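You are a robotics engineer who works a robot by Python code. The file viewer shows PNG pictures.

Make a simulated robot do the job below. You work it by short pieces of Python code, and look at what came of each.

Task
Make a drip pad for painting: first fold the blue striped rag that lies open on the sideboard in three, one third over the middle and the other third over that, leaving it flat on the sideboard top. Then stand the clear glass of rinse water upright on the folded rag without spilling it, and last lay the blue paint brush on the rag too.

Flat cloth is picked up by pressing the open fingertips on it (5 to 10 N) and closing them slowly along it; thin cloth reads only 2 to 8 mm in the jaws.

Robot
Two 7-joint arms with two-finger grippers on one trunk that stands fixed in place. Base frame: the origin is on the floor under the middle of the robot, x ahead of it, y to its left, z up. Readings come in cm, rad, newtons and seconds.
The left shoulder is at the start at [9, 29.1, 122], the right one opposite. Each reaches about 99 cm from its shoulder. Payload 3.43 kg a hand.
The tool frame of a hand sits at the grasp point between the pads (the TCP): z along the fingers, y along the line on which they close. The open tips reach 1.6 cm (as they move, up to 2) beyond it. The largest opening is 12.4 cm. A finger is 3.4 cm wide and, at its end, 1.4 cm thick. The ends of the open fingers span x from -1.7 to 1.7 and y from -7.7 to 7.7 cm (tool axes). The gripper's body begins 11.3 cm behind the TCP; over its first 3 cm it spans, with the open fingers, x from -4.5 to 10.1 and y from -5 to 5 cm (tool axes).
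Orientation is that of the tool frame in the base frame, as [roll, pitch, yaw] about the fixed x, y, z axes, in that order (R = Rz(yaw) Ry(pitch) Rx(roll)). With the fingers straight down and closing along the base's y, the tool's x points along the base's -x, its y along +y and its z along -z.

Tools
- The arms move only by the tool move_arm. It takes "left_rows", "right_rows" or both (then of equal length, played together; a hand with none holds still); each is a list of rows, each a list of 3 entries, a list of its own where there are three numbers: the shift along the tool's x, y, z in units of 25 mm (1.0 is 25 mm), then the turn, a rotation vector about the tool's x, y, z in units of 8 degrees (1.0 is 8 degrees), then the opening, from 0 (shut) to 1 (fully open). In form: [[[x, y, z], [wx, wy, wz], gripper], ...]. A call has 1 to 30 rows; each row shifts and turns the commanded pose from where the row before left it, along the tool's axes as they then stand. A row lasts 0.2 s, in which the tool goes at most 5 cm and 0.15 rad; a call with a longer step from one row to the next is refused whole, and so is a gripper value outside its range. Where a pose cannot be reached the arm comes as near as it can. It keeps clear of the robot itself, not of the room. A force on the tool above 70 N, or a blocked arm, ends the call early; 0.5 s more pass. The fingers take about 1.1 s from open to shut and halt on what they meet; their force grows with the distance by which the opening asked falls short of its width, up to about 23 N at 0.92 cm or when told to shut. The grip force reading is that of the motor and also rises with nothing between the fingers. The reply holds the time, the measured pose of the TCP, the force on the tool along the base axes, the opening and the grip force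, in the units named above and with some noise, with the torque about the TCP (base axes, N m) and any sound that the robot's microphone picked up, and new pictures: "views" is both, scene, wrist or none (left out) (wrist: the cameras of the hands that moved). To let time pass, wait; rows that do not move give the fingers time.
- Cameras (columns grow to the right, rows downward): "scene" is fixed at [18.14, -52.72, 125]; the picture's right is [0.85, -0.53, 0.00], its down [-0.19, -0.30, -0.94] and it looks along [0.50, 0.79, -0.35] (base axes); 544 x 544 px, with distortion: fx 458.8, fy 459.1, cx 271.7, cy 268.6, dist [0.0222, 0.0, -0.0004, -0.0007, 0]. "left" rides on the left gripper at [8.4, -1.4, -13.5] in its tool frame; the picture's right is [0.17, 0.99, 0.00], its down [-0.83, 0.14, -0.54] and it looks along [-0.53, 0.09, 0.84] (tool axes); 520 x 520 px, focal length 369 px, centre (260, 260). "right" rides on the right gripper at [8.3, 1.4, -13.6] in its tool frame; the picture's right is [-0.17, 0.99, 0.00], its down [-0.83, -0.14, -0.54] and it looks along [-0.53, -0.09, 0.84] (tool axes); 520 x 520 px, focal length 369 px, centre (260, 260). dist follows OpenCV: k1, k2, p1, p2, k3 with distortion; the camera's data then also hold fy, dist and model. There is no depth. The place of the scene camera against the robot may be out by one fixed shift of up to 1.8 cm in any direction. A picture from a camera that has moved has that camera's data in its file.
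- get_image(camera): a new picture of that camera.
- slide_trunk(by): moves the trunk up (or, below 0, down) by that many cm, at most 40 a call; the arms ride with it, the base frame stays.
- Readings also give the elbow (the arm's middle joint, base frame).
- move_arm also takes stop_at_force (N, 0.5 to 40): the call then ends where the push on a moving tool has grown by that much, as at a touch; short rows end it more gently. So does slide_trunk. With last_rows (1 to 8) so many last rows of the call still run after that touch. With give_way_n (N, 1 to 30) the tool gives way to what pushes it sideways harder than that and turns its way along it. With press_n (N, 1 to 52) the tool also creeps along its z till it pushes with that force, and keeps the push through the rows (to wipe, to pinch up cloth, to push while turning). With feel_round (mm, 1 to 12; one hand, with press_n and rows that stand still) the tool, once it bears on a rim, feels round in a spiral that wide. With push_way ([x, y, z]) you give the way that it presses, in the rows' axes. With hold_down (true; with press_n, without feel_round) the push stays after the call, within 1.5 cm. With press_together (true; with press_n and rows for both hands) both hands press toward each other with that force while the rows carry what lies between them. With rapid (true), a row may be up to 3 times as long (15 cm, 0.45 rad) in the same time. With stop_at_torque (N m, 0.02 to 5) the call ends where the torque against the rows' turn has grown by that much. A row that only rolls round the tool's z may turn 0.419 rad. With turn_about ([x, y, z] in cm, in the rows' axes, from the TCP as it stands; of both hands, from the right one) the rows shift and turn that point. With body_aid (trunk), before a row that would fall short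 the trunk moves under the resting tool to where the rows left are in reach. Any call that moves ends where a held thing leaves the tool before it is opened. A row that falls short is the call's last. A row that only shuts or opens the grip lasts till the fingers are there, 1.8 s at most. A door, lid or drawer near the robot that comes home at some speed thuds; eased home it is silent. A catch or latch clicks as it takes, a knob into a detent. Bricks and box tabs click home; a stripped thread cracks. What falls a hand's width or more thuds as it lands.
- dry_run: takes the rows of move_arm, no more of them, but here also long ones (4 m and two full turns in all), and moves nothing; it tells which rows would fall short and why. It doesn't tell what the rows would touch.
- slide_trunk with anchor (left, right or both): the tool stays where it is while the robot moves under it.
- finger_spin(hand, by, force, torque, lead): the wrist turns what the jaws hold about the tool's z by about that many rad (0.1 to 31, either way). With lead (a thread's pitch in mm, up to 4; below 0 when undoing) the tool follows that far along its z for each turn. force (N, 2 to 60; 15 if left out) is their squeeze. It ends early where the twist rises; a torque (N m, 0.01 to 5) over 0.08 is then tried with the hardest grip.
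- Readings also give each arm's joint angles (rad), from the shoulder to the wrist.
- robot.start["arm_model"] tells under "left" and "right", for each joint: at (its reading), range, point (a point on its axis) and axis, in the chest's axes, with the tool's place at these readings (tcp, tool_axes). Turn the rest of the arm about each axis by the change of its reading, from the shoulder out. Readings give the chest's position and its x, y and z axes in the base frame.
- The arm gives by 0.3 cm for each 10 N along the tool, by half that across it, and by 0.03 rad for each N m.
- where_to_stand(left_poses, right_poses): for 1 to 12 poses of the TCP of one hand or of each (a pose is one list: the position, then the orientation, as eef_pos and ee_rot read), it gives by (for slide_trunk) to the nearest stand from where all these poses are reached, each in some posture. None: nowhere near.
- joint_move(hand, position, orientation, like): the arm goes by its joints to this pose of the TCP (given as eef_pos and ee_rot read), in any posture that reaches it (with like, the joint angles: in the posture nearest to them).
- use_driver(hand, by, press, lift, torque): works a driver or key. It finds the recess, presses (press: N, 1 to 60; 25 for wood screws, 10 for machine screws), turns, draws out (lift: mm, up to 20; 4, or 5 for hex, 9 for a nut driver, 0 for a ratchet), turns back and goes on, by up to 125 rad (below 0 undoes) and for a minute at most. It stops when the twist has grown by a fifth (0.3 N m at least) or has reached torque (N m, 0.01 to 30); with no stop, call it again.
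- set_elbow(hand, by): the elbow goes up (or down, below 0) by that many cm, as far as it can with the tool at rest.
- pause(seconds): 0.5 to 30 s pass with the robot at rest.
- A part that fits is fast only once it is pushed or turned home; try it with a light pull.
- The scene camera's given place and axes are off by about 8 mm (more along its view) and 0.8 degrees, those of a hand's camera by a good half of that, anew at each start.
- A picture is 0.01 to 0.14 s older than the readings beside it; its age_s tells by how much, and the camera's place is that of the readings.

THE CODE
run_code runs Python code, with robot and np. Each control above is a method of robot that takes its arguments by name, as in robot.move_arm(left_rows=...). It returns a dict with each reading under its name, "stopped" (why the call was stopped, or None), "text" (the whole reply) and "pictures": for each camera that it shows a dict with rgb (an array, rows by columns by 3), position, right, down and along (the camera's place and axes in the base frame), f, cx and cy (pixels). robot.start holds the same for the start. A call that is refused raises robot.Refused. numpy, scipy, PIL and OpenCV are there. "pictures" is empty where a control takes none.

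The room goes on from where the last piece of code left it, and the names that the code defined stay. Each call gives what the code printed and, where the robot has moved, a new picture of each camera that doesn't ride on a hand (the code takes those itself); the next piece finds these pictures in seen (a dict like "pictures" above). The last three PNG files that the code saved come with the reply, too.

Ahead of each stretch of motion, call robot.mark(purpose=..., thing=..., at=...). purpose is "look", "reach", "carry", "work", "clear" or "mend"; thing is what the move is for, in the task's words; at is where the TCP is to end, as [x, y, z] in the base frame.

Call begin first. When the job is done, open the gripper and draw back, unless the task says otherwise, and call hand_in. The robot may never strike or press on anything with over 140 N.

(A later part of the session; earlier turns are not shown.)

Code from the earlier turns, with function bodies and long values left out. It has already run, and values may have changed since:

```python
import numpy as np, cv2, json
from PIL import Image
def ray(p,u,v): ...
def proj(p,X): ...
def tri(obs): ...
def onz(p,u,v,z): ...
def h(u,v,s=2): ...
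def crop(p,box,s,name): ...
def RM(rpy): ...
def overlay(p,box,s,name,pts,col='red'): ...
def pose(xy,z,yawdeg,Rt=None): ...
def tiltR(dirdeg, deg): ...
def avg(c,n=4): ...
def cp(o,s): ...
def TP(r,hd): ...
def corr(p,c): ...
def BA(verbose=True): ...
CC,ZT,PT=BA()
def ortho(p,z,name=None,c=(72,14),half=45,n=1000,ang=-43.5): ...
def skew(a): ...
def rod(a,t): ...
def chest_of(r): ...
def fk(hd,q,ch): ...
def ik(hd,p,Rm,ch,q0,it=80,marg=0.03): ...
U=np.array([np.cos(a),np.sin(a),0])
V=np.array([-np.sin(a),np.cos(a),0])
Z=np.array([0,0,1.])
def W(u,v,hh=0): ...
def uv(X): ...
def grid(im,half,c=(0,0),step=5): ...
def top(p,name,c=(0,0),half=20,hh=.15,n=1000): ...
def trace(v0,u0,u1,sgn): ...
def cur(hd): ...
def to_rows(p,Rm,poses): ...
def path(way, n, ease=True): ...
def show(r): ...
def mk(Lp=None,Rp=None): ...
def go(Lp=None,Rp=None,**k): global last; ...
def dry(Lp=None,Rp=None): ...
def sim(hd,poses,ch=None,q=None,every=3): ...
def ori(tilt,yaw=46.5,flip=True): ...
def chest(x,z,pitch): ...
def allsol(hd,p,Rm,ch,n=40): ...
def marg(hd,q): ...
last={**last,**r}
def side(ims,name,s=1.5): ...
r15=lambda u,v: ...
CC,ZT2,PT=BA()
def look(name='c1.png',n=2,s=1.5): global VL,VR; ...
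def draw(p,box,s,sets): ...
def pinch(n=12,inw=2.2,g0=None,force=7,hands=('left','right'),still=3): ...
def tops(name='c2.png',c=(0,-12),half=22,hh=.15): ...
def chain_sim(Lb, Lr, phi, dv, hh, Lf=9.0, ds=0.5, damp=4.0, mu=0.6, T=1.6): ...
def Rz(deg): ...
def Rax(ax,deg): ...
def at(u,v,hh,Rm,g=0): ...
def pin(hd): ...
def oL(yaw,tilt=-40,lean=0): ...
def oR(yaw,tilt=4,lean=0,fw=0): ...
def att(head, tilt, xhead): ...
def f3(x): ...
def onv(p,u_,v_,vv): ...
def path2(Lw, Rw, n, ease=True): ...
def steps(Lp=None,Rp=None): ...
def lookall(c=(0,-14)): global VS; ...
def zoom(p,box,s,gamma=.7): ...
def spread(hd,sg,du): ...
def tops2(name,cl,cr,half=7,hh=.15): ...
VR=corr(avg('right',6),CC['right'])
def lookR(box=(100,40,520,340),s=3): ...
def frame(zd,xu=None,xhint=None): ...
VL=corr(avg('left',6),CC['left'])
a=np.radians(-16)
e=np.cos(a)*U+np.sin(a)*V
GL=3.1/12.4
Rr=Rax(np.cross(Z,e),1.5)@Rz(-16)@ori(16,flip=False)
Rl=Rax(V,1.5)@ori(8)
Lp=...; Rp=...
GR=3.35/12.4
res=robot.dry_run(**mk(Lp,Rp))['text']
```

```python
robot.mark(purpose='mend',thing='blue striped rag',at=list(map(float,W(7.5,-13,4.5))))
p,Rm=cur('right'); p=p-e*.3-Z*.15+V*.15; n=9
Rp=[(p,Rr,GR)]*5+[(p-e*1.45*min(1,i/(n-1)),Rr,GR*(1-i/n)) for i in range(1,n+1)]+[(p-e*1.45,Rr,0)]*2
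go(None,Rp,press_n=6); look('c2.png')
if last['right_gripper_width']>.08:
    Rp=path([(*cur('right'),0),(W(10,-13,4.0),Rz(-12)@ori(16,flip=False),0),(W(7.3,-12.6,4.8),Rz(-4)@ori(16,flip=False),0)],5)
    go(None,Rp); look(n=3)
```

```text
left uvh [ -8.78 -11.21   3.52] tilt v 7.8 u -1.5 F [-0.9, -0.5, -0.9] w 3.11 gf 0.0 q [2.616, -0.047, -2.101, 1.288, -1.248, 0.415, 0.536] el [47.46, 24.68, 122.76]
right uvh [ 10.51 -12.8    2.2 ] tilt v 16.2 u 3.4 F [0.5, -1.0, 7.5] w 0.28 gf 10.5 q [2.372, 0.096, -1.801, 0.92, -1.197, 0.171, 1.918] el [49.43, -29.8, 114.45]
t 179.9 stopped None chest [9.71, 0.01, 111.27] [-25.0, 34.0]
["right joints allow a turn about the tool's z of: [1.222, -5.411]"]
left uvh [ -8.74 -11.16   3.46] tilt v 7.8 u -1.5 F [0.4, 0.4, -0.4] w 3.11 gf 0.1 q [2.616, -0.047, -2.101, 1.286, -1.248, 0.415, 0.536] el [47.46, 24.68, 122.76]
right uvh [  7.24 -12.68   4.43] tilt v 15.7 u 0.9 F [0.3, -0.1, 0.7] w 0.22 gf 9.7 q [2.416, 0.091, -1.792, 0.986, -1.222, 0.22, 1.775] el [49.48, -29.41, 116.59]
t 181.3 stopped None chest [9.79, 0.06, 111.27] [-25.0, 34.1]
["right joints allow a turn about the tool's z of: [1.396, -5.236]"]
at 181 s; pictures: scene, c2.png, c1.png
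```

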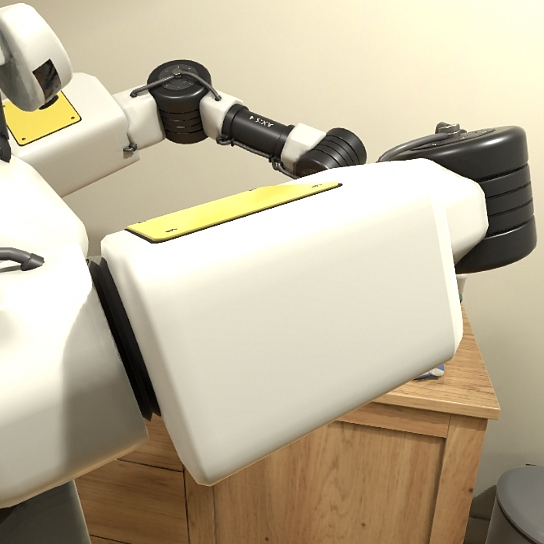

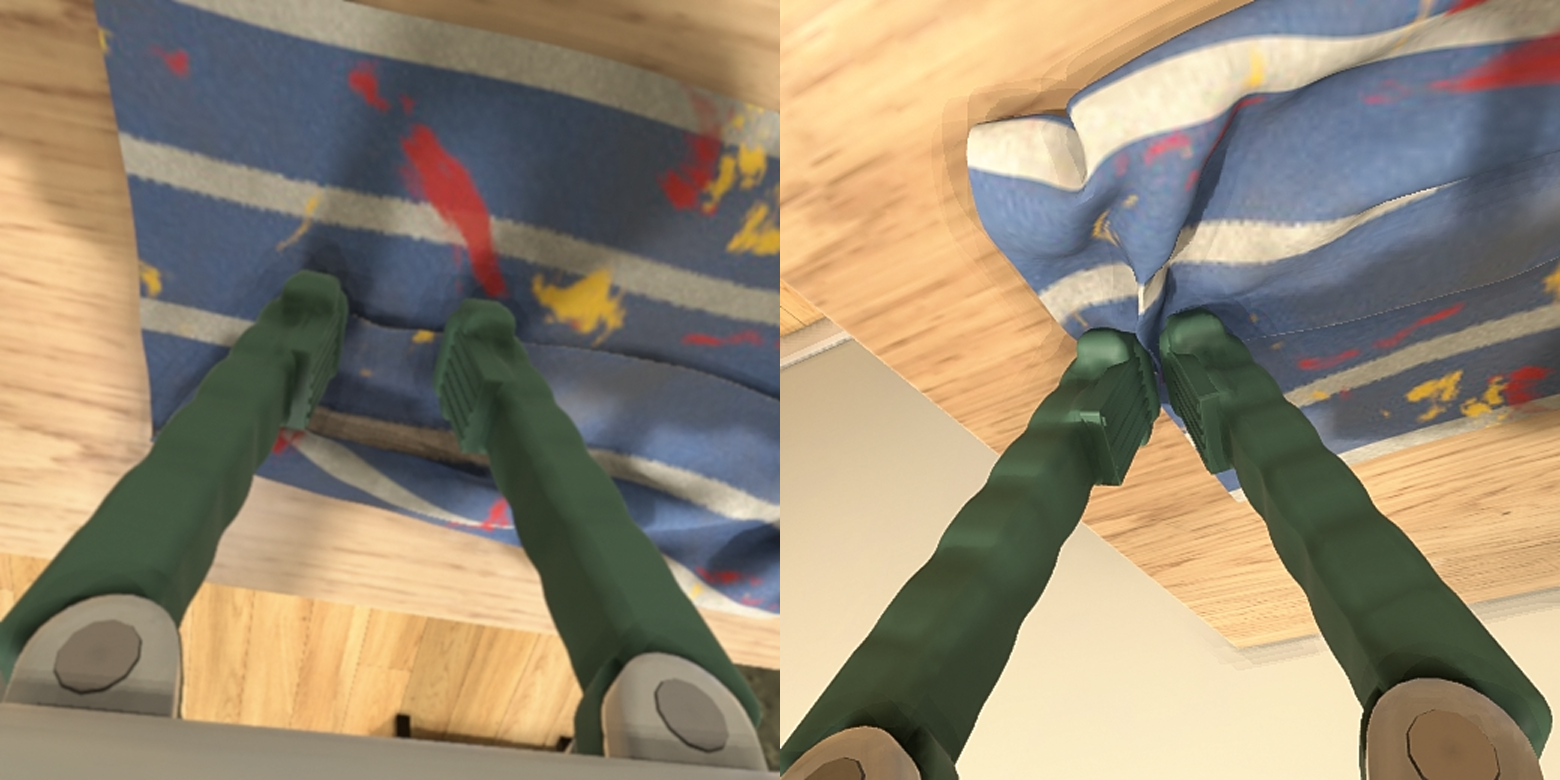

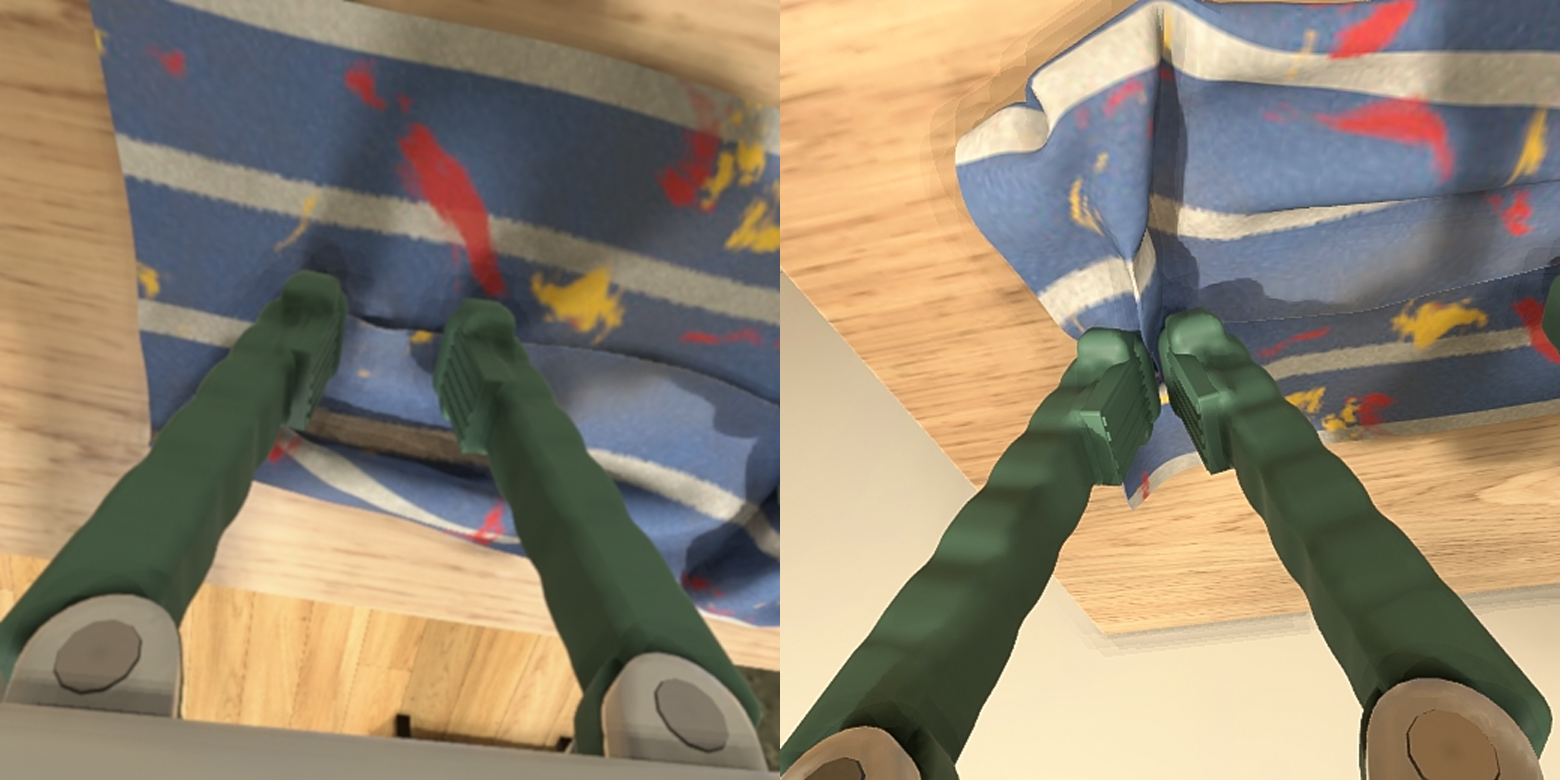

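```python
VR=corr(avg('right',6),CC['right']); im=zoom(VR,(90,150,420,380),4,.7); Image.fromarray(im[::-1,::-1]).save('c1.png')
tops('c3.png',c=(0,-12),half=20)
VS=corr(avg('scene',3),CC['scene']); crop(VS,(400,300,500,400),8,'c2.png')
```

```text
at 181 s; pictures: c1.png, c3.png, c2.png
```

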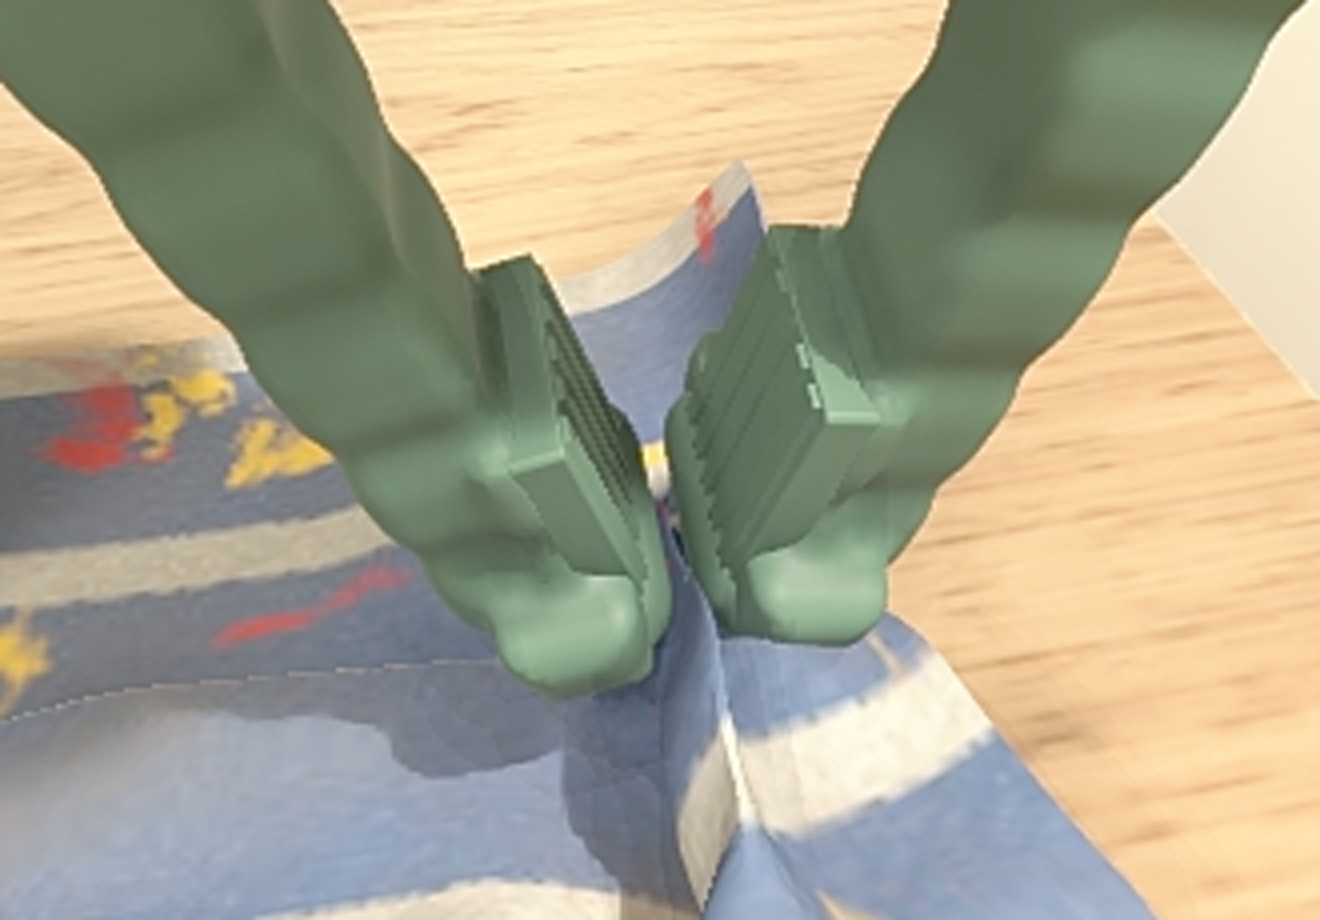

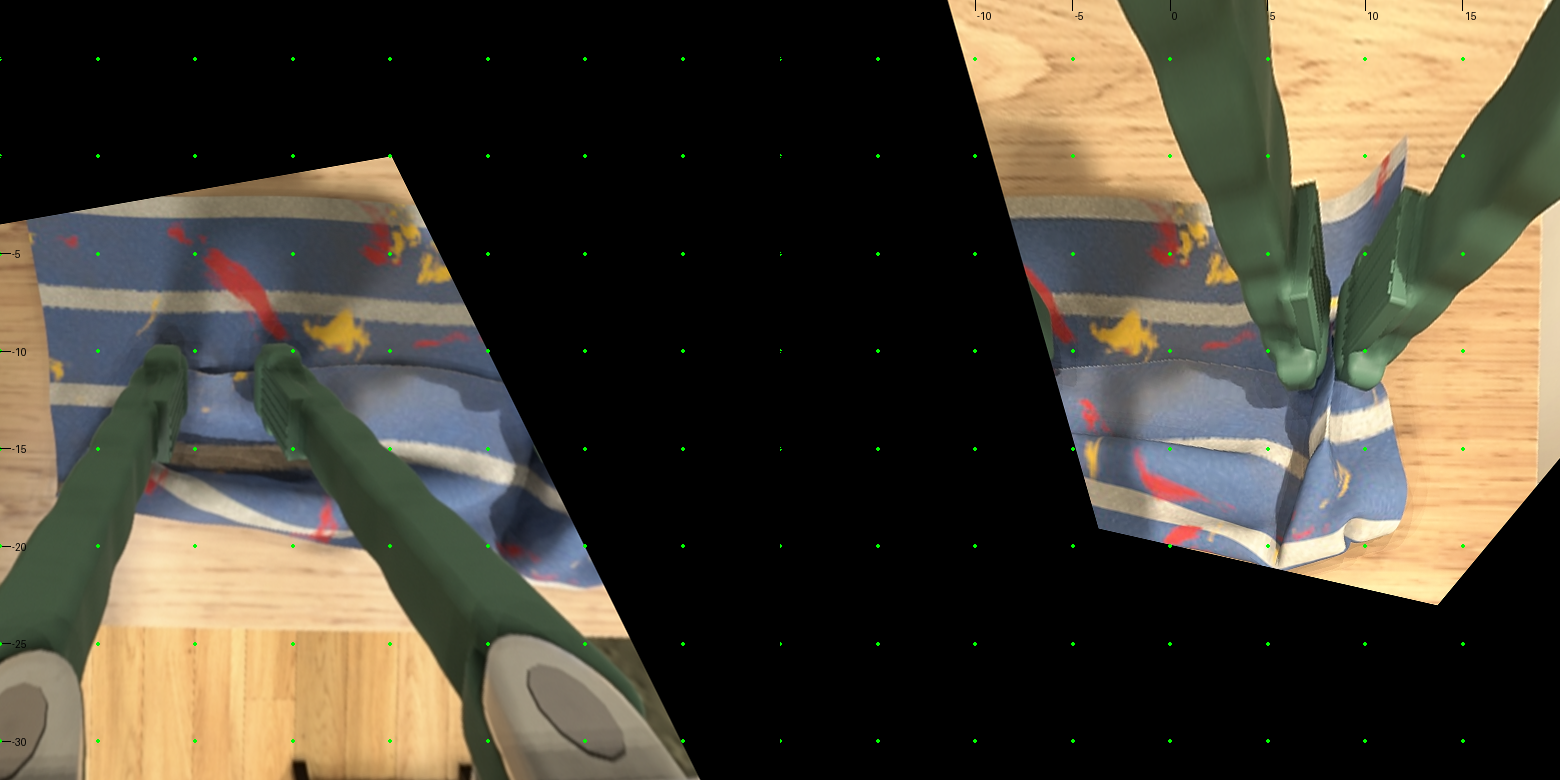

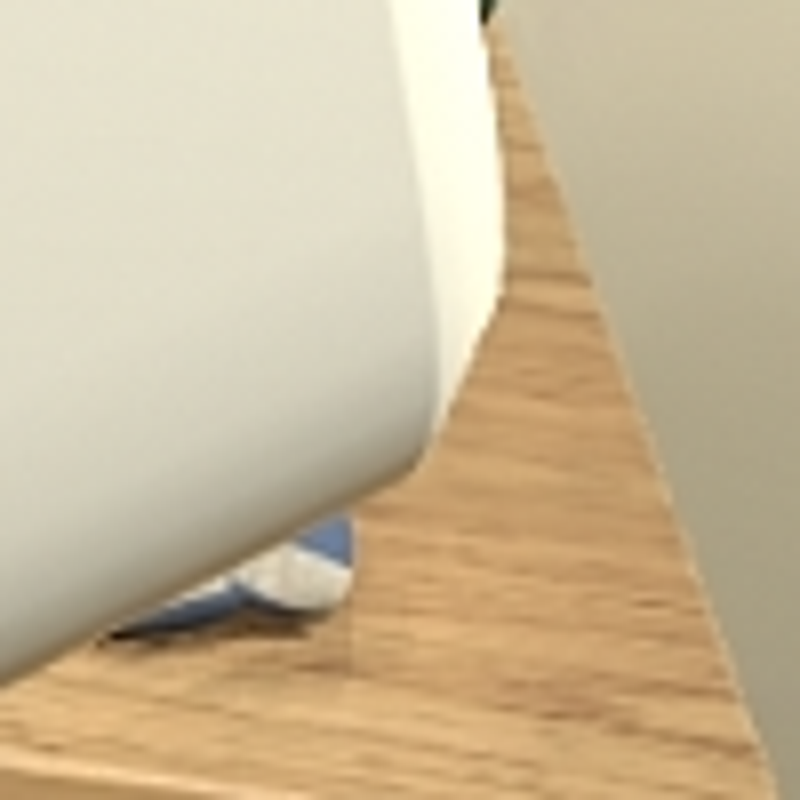

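```python
robot.mark(purpose='mend',thing='blue striped rag',at=list(map(float,W(10.6,-12.8,2.9))))
Rp=path([(*cur('right'),0),(W(10.6,-12.8,3.0),Rz(-8)@ori(16,flip=False),0)],3)
Rp+=[(W(10.9,-12.8,3.1),Rz(-8)@ori(16,flip=False),2/12.4),(W(11,-12.8,3.6),Rz(-8)@ori(16,flip=False),3.3/12.4)]
go(None,Rp)
G=3.3/12.4
Lp,Rp=path2([(*cur('left'),GL),(W(-10,-10,6),ori(5),G),(W(-16,-1.8,6),ori(0),G)],[(*cur('right'),G),(W(10.8,-11.8,6.5),Rz(-5)@ori(20,flip=False),G),(W(8.7,-3.0,6.5),ori(31,flip=False),G)],8)
print(steps(Lp,Rp)); res=robot.dry_run(**mk(Lp+[(W(-16,-1.8,2.2),ori(0),G)],Rp+[(W(8.7,-3,2.4),ori(31,flip=False),G)]))['text'];print(res)
if 'every row' in res:
    robot.mark(purpose='mend',thing='blue striped rag',at=list(map(float,Rp[-1][0])))
    r=go(Lp,Rp); look(n=3); tops2('c3.png',(-16,-4),(9,-4))
```

```text
left uvh [ -8.76 -11.17   3.48] tilt v 7.8 u -1.5 F [0.0, 0.7, 0.2] w 3.11 gf 0.1 q [2.616, -0.047, -2.101, 1.286, -1.248, 0.414, 0.536] el [47.46, 24.68, 122.76]
right uvh [ 11.   -12.85   3.68] tilt v 16.0 u 2.2 F [-0.4, -0.1, -0.5] w 3.33 gf 0.1 q [2.395, 0.079, -1.815, 0.86, -1.213, 0.237, 1.749] el [49.3, -29.25, 115.49]
t 182.8 stopped None chest [9.77, 0.05, 111.28] [-25.0, 34.1]
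["right joints allow a turn about the tool's z of: [1.396, -5.236]"]
[(1.91, 0.029), (1.81, 0.047)]
every row is in reach
left uvh [-16.15  -1.98   5.88] tilt v 0.1 u 0.1 F [0.7, -0.1, 0.1] w 3.3 gf 0.1 q [2.665, 0.265, -2.121, 1.403, -1.215, 0.478, 0.347] el [46.51, 36.66, 124.48]
right uvh [ 8.67 -2.65  6.35] tilt v 30.9 u 0.2 F [0.3, 0.2, 0.1] w 3.33 gf 0.0 q [2.37, -0.005, -1.796, 0.74, -0.96, 0.257, 1.641] el [49.64, -25.87, 114.53]
t 185.0 stopped None chest [9.79, 0.04, 111.24] [-25.0, 34.1]
["left joints allow a turn about the tool's z of: [3.491, -2.618]", "right joints allow a turn about the tool's z of: [3.491, -1.745]"]
at 185 s; pictures: scene, c1.png, c3.png
```

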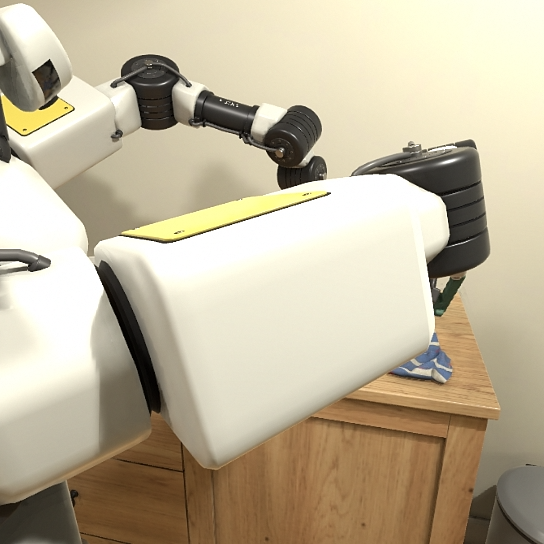

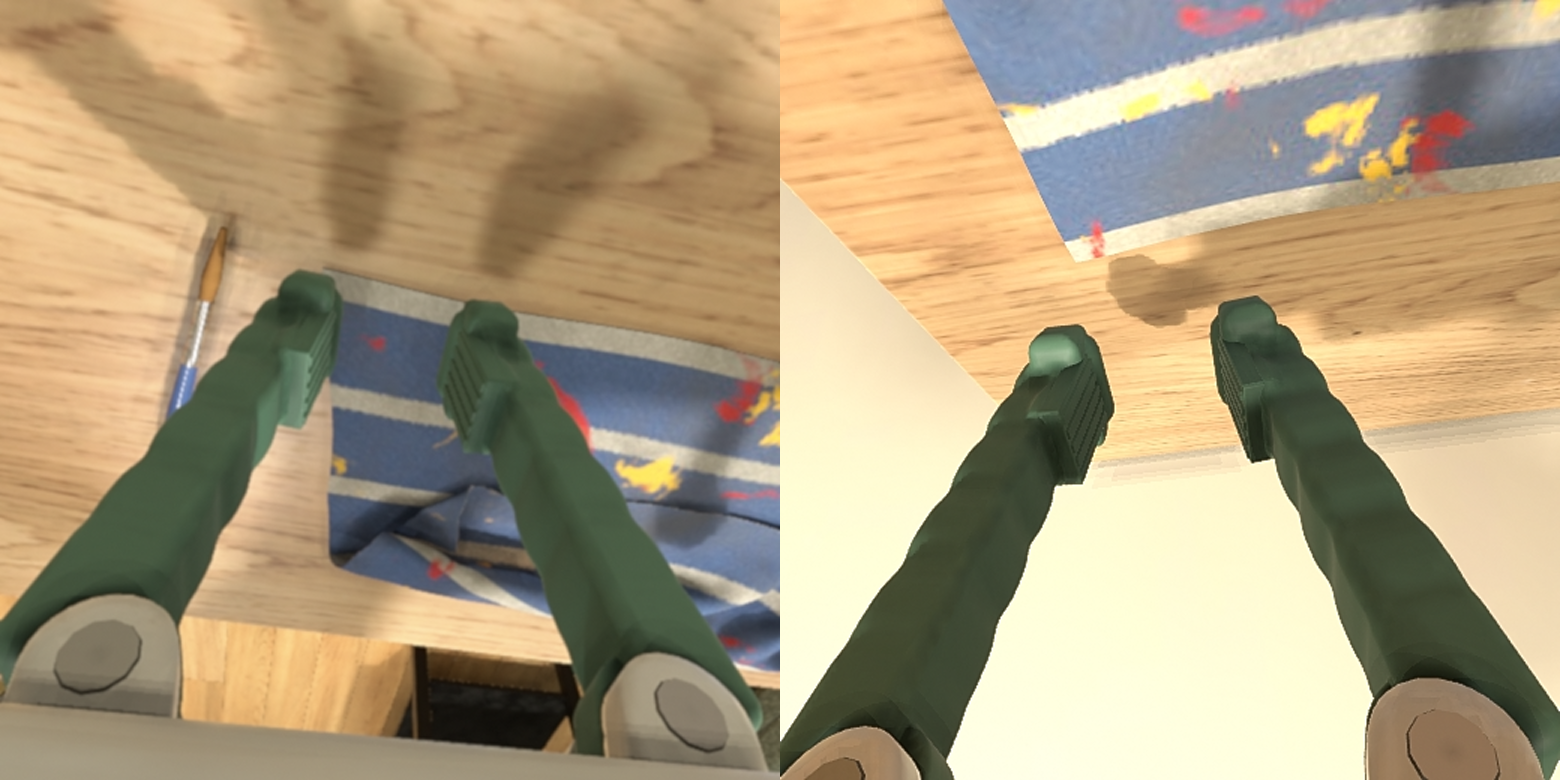

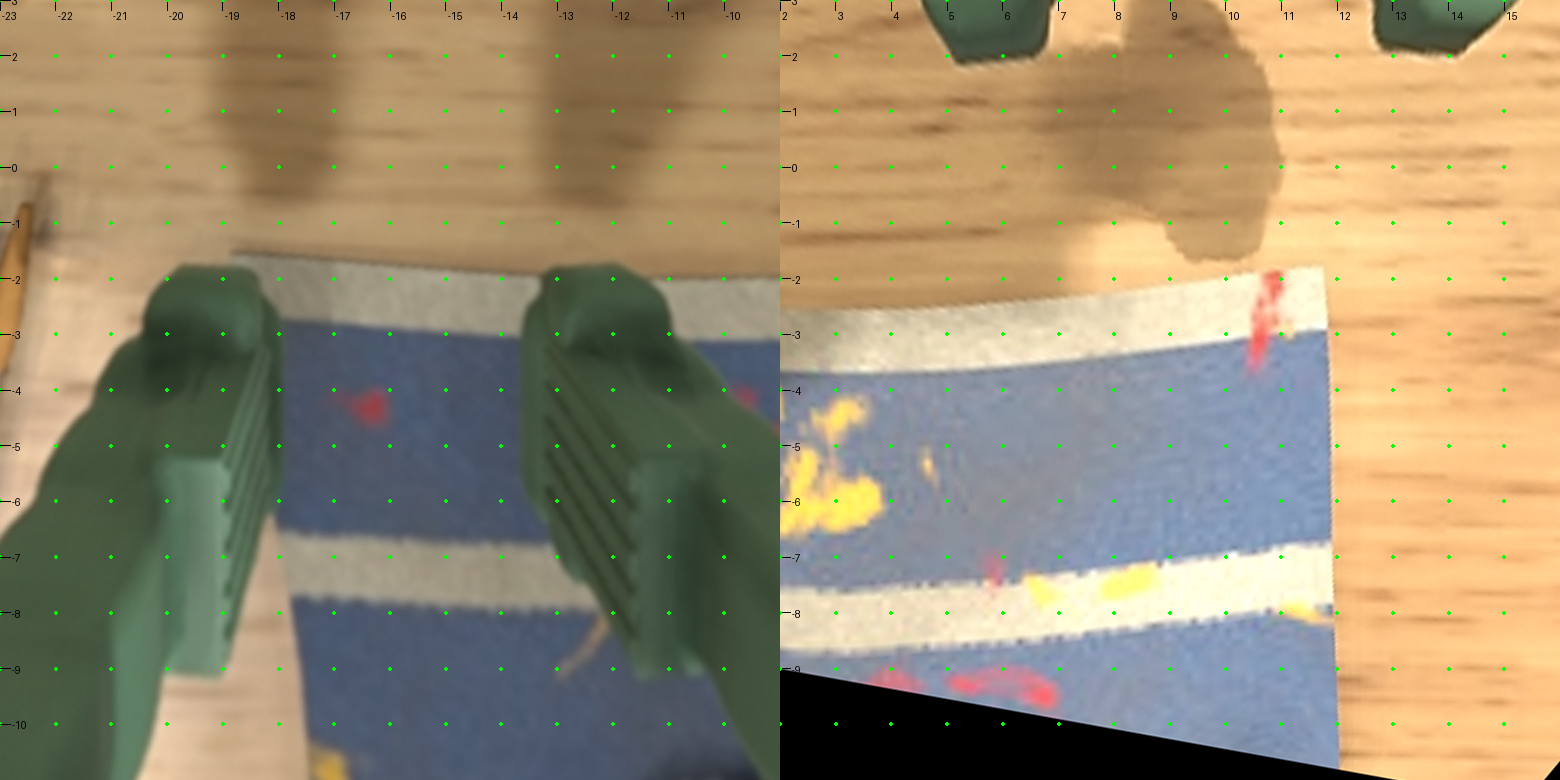

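```python
import inspect
look('c1.png',4)
print(pin('left'),pin('right'))
```

```text
[-16.15  -1.98   4.28] [ 8.67 -1.83  4.98]
at 185 s; pictures: c1.png
```

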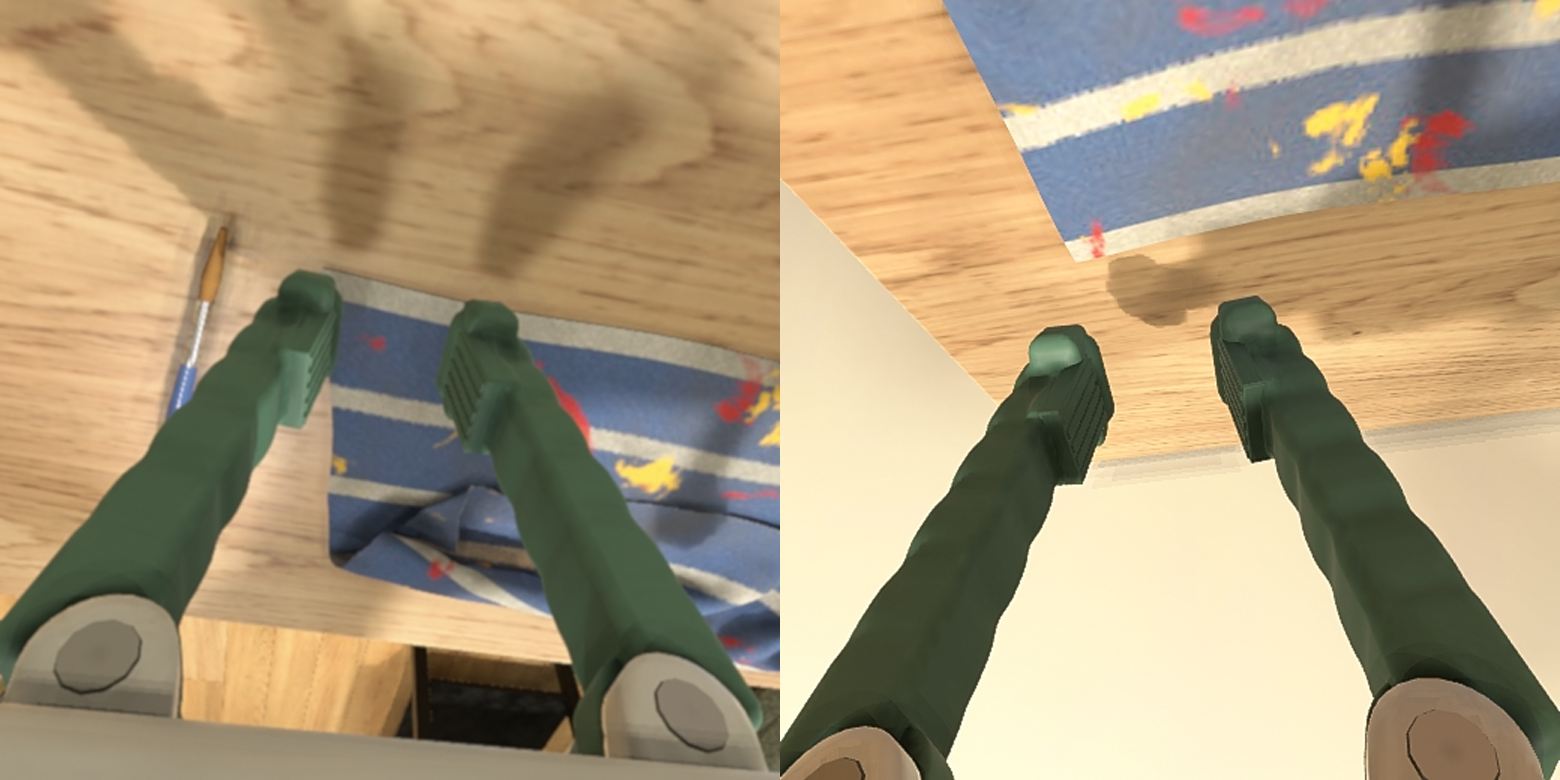

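```python
tops2('c2.png',(-16,-4),(8,-4))
top(VL,'c3.png',c=(-8,-10),half=18)
print({k:v for k,v in last.items() if k not in('text','pictures')})
```

```text
{'stopped': None, 'clock': 185.0, 'left_eef_pos': [67.72, 18.38, 85.72], 'left_ee_rot': [3.14, -0.001, 0.81], 'left_wrist_force': [0.7, -0.1, 0.1], 'left_moment': [-0.02, -0.01, 0.01], 'left_gripper_width': 3.3, 'left_gripper_force': 0.1, 'left_joint angles': [2.665, 0.265, -2.121, 1.403, -1.215, 0.478, 0.347], 'left_elbow': [46.51, 36.66, 124.48], 'right_eef_pos': [85.26, 0.81, 86.19], 'right_ee_rot': [-3.138, 0.54, -2.33], 'right_wrist_force': [0.3, 0.2, 0.1], 'right_moment': [0.0, 0.02, 0.0], 'right_gripper_width': 3.33, 'right_gripper_force': 0.0, 'right_joint angles': [2.37, -0.005, -1.796, 0.74, -0.96, 0.257, 1.641], 'right_elbow': [49.64, -25.87, 114.53], 'trunk travel left (down, up)': [-25.0, 34.1], 'chest position': [9.79, 0.04, 111.24], 'chest axes': [[0.7881, 0.0001, -0.6156], [-0.0001, 1.0, 0.0001], [0.6156, 0.0, 0.7881]], 'arm_model': {'left': {'at': [2.8304, 0.74142, -2.01394, 1.91044, -1.45997, 0.48764, 2.65325], 'range': [[-1.15192, 2.96706], [-0.40143, 2.56563], [-2.56563, 2.56563], [0.03491, 2.51327], [-1.46608, 1.46608], [-2.00713, 2.00713], [-3.00197, 3.00197]], 'point': [[2.0, 21.6, 0.0], [2.0, 29.1, 0.0], [4.61, 36.89, 8.1], [12.6, 52.95, 28.46], [27.27, 30.82, 36.29], [33.86, 32.59, 32.05], [36.79, 32.59, 27.4]], 'axis': [[0.0, -1.0, 0.0], [-0.952, 0.0, 0.3061], [-0.2258, -0.6754, -0.7021], [0.7714, 0.3162, -0.5522], [-0.4111, -0.4149, -0.8117], [-0.3974, 0.8829, -0.25], [-0.5322, 0.0001, 0.8466]], 'slides': [False, False, False, False, False, False, False], 'tcp': [46.9, 32.58, 11.31], 'tool_axes': [[-0.8466, -0.0004, -0.5322], [-0.0002, 1.0, -0.0003], [0.5322, -0.0001, -0.8466]]}, 'right':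 {'at': [2.96008, 0.14242, -2.09719, 1.849, -0.96569, 0.68207, -3.00999], 'range': [[-1.15192, 2.96706], [-0.40143, 2.56563], [-2.56563, 2.56563], [0.03491, 2.51327], [-1.46608, 1.46608], [-2.00713, 2.00713], [-3.00197, 3.00197]], 'point': [[2.0, -21.61, 0.0], [2.0, -29.1, 0.0], [4.06, -30.74, 11.24], [10.54, -31.81, 37.56], [23.84, -7.8, 34.04], [31.42, -7.15, 31.45], [34.36, -7.14, 26.81]], 'axis': [[0.0, -1.0, 0.0], [0.9836, 0.0, -0.1806], [0.1788, -0.142, 0.9736], [-0.8375, 0.4973, 0.2263], [0.3137, 0.0985, 0.9444], [-0.1085, 0.9918, -0.0674], [0.5345, 0.0011, -0.8451]], 'slides': [False, False, False, False, False, False, False], 'tcp': [44.51, -7.12, 10.75], 'tool_axes': [[-0.8451, 0.0036, -0.5345], [0.0024, 1.0, 0.0028], [0.5345, 0.0011, -0.8451]]}}, "left joints allow a turn about the tool's z of": [3.491, -2.618], "right joints allow a turn about the tool's z of": [3.491, -1.745], 'left_mean force': [-0.01, -0.28, 0.24], 'right_mean force': [1.78, -0.51, 6.95]}
at 185 s; pictures: c2.png, c3.png
```

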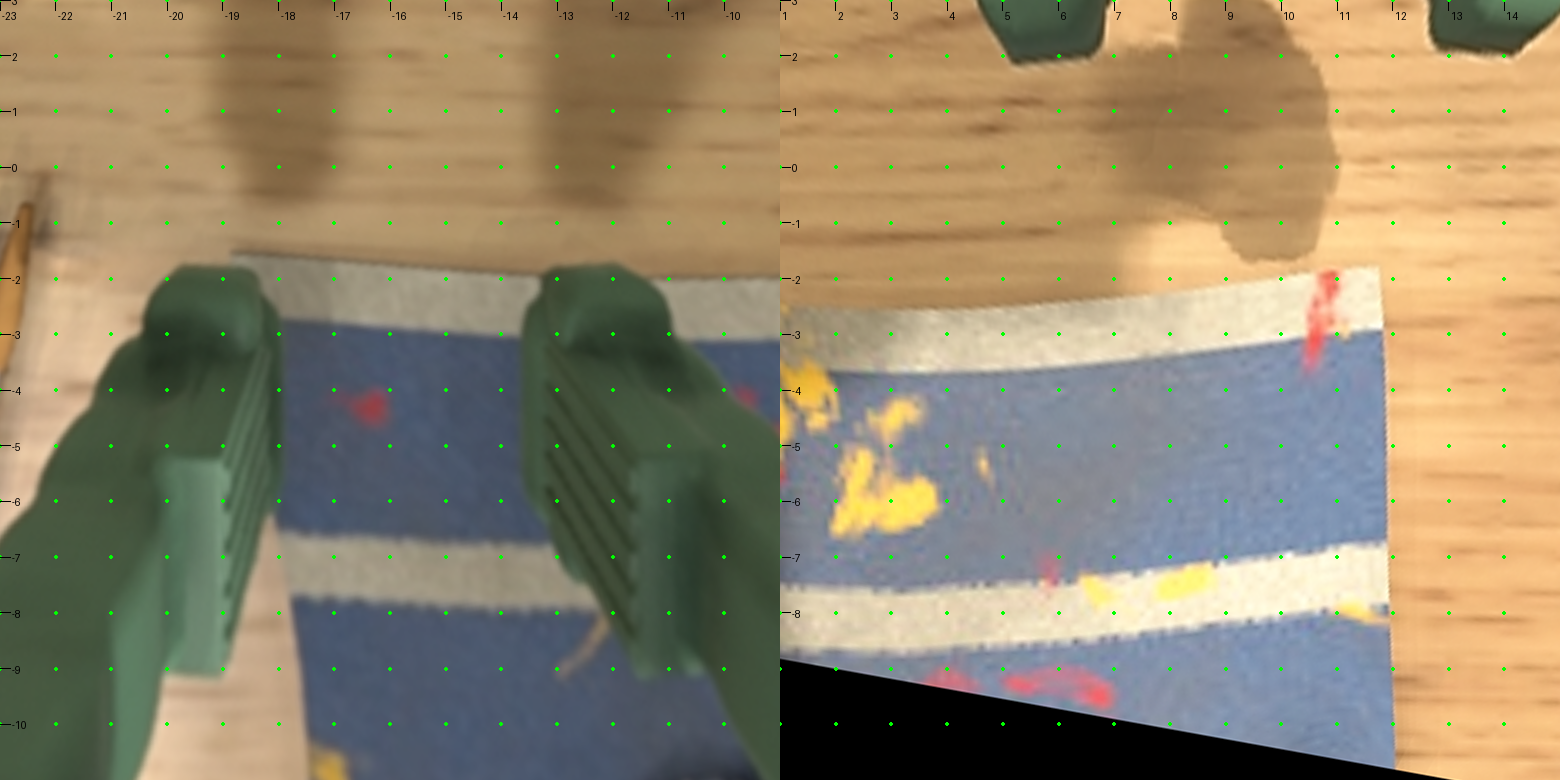

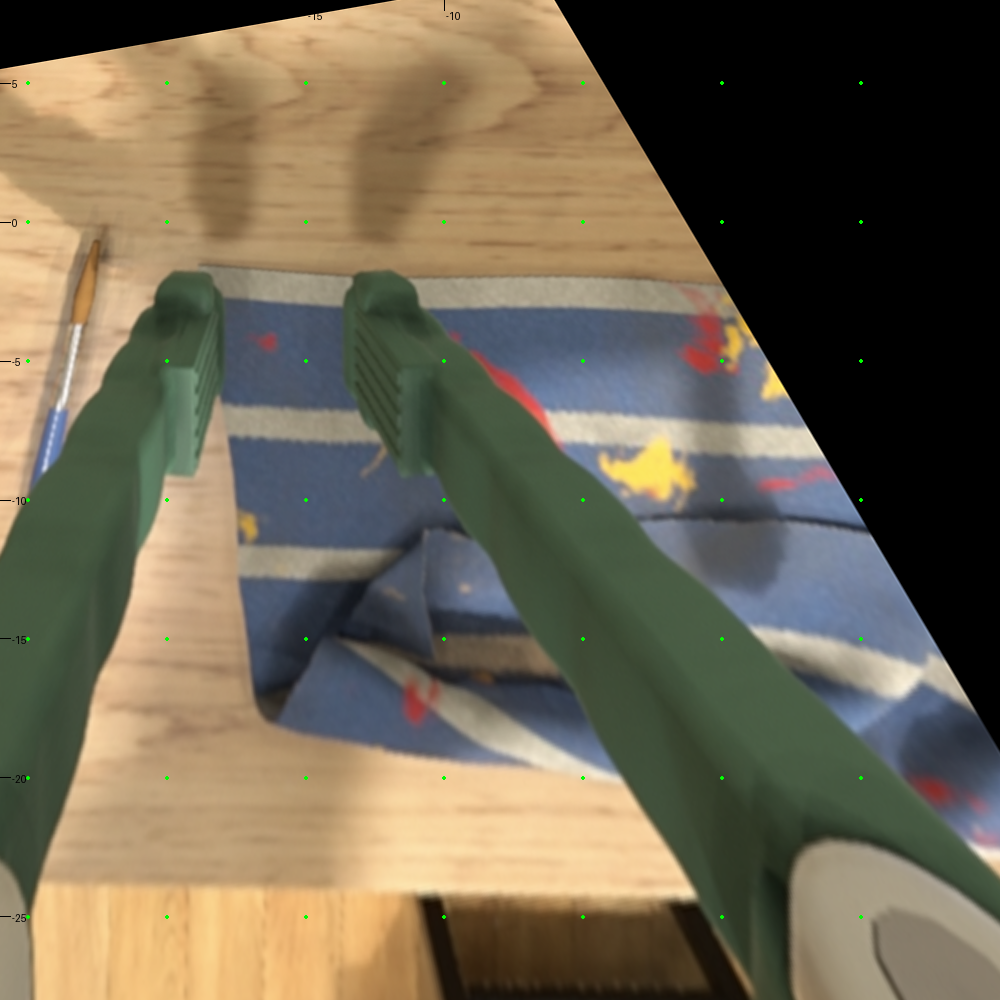

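```python
G=3.3/12.4
RL=ori(0); RR=ori(31,flip=False)
pl,Rl=cur('left'); pr,Rr=cur('right')
Lp=path([(pl,Rl,G),(W(-15.5,-2.2,2.75),RL,G)],5)
Rp=path([(pr,Rr,G),(W(8.6,-3.7,3.1),RR,G)],5)
dry(Lp,Rp); print(steps(Lp,Rp))
robot.mark(purpose='mend',thing='blue striped rag',at=[float(x) for x in W(-15.5,-2.2,2.2)])
go(Lp,Rp)
pl,Rl=cur('left'); pr,Rr=cur('right')
go([(pl,Rl,G)]*5,[(pr,Rr,G)]*5,press_n=6.5)
look('c1.png',2); tops2('c2.png',(-16,-4),(8,-4))
print(uv(cur('left')[0]),uv(cur('right')[0]))
```

```text
every row is in reach
[(0.8, 0.001), (0.85, 0.001)]
left uvh [-15.42  -1.97   2.6 ] tilt v 0.1 u 0.1 F [0.2, 0.0, -1.2] w 3.3 gf 0.1 q [2.606, 0.246, -2.129, 1.368, -1.185, 0.442, 0.347] el [47.46, 35.84, 122.17]
right uvh [ 8.56 -3.8   3.07] tilt v 30.8 u -0.2 F [0.2, -0.4, 0.6] w 3.33 gf 0.1 q [2.318, 0.045, -1.777, 0.824, -0.93, 0.192, 1.642] el [49.76, -27.95, 112.47]
t 186.4 stopped None chest [9.79, 0.05, 111.24] [-25.0, 34.1]
["left joints allow a turn about the tool's z of: [3.491, -2.793]", "right joints allow a turn about the tool's z of: [3.84, -5.236]"]
left uvh [-15.43  -1.84   2.27] tilt v 0.1 u 0.1 F [-0.6, 1.0, 6.1] w 3.3 gf 0.1 q [2.595, 0.246, -2.129, 1.367, -1.182, 0.435, 0.347] el [47.63, 35.49, 121.62]
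right uvh [ 8.56 -3.38  2.4 ] tilt v 30.9 u -0.1 F [-0.5, -1.1, 7.2] w 3.33 gf 0.1 q [2.306, 0.021, -1.785, 0.777, -0.922, 0.202, 1.627] el [49.93, -26.68, 112.13]
t 187.9 stopped None chest [9.57, -0.09, 111.17] [-25.0, 34.1]
["left joints allow a turn about the tool's z of: [3.491, -2.793]", "right joints allow a turn about the tool's z of: [3.665, -5.236]"]
[-15.43  -1.84   2.27] [ 8.56 -3.38  2.4 ]
at 188 s; pictures: scene, c1.png, c2.png
```

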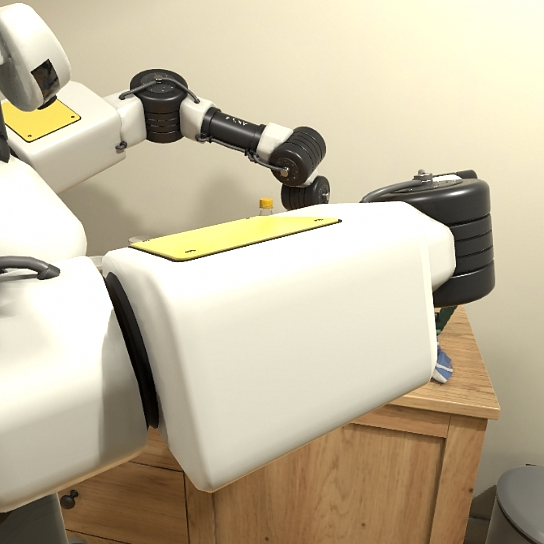

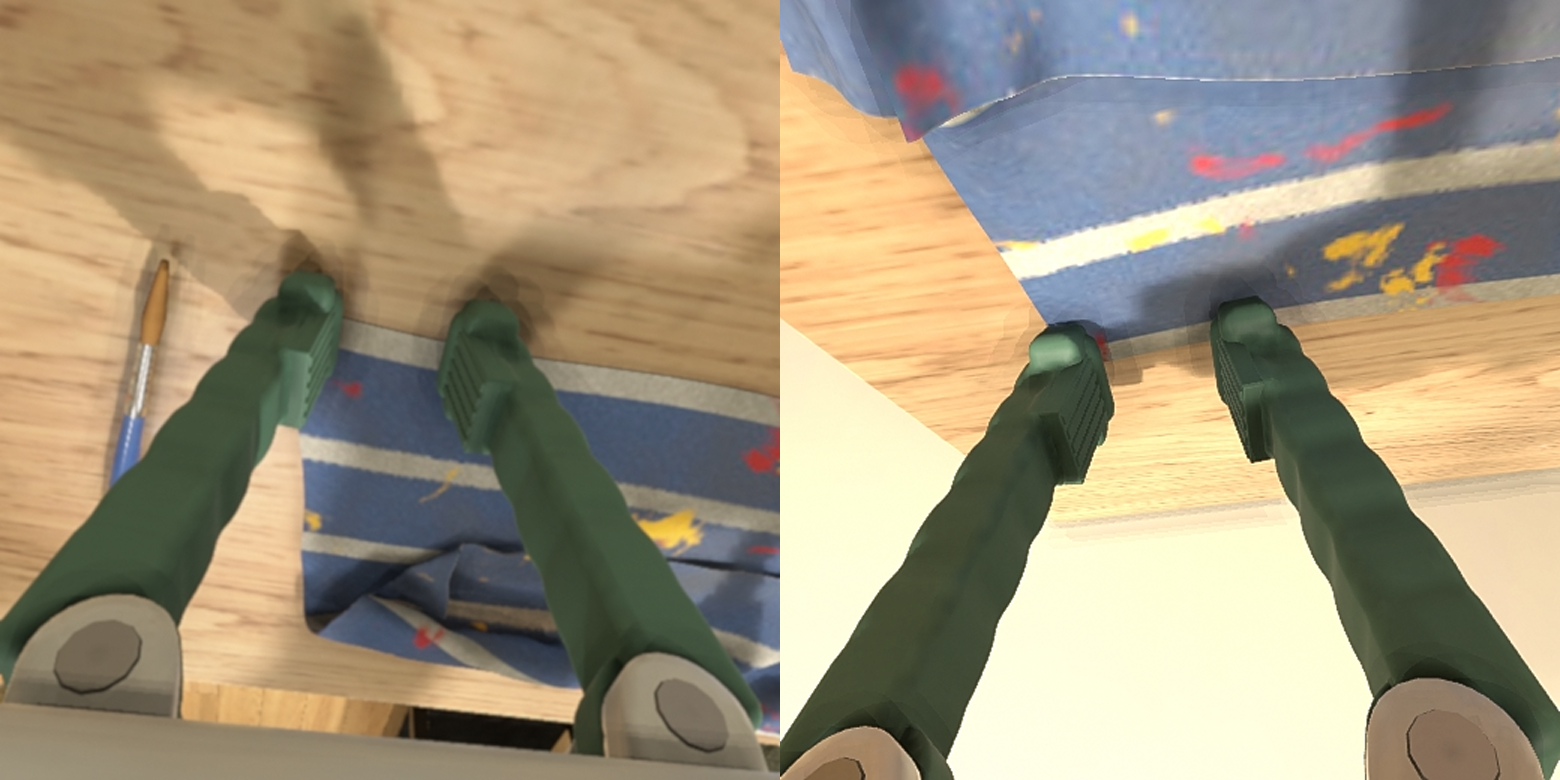

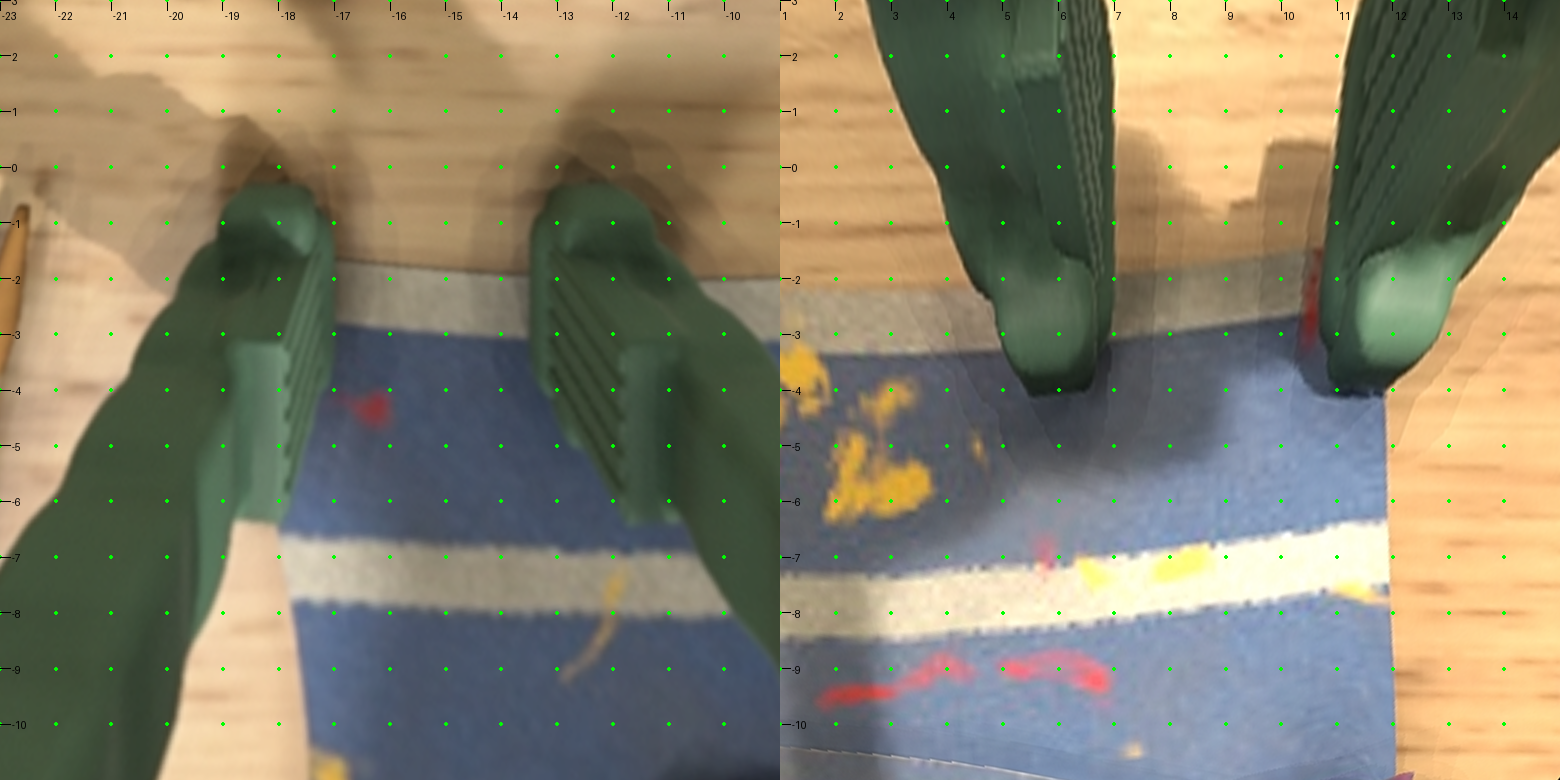

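```python
robot.mark(purpose='mend',thing='blue striped rag',at=[float(x) for x in W(-14.0,-1.85,1.9)])
pinch(n=9,inw=1.4,force=6.5,still=2)
look('c1.png',2); tops2('c2.png',(-16,-4),(8,-4))
print(pin('left'),pin('right'))
```

```text
left uvh [-13.93  -2.05   2.05] tilt v -0.1 u 0.1 F [-0.7, 0.9, 6.0] w 0.71 gf 13.8 q [2.58, 0.209, -2.135, 1.302, -1.182, 0.456, 0.326] el [47.75, 34.49, 121.56]
right uvh [ 7.27 -3.14  2.29] tilt v 30.9 u -0.2 F [0.1, -0.9, 7.4] w 0.22 gf 7.6 q [2.299, 0.019, -1.766, 0.808, -0.927, 0.168, 1.646] el [49.79, -26.69, 112.03]
t 195.0 stopped None chest [9.56, -0.08, 111.17] [-25.0, 34.1]
["left joints allow a turn about the tool's z of: [3.491, -2.793]", "right joints allow a turn about the tool's z of: [3.665, -1.92]"]
[-13.93  -2.06   0.45] [ 7.26 -2.32  0.92]
at 195 s; pictures: scene, c1.png, c2.png
```

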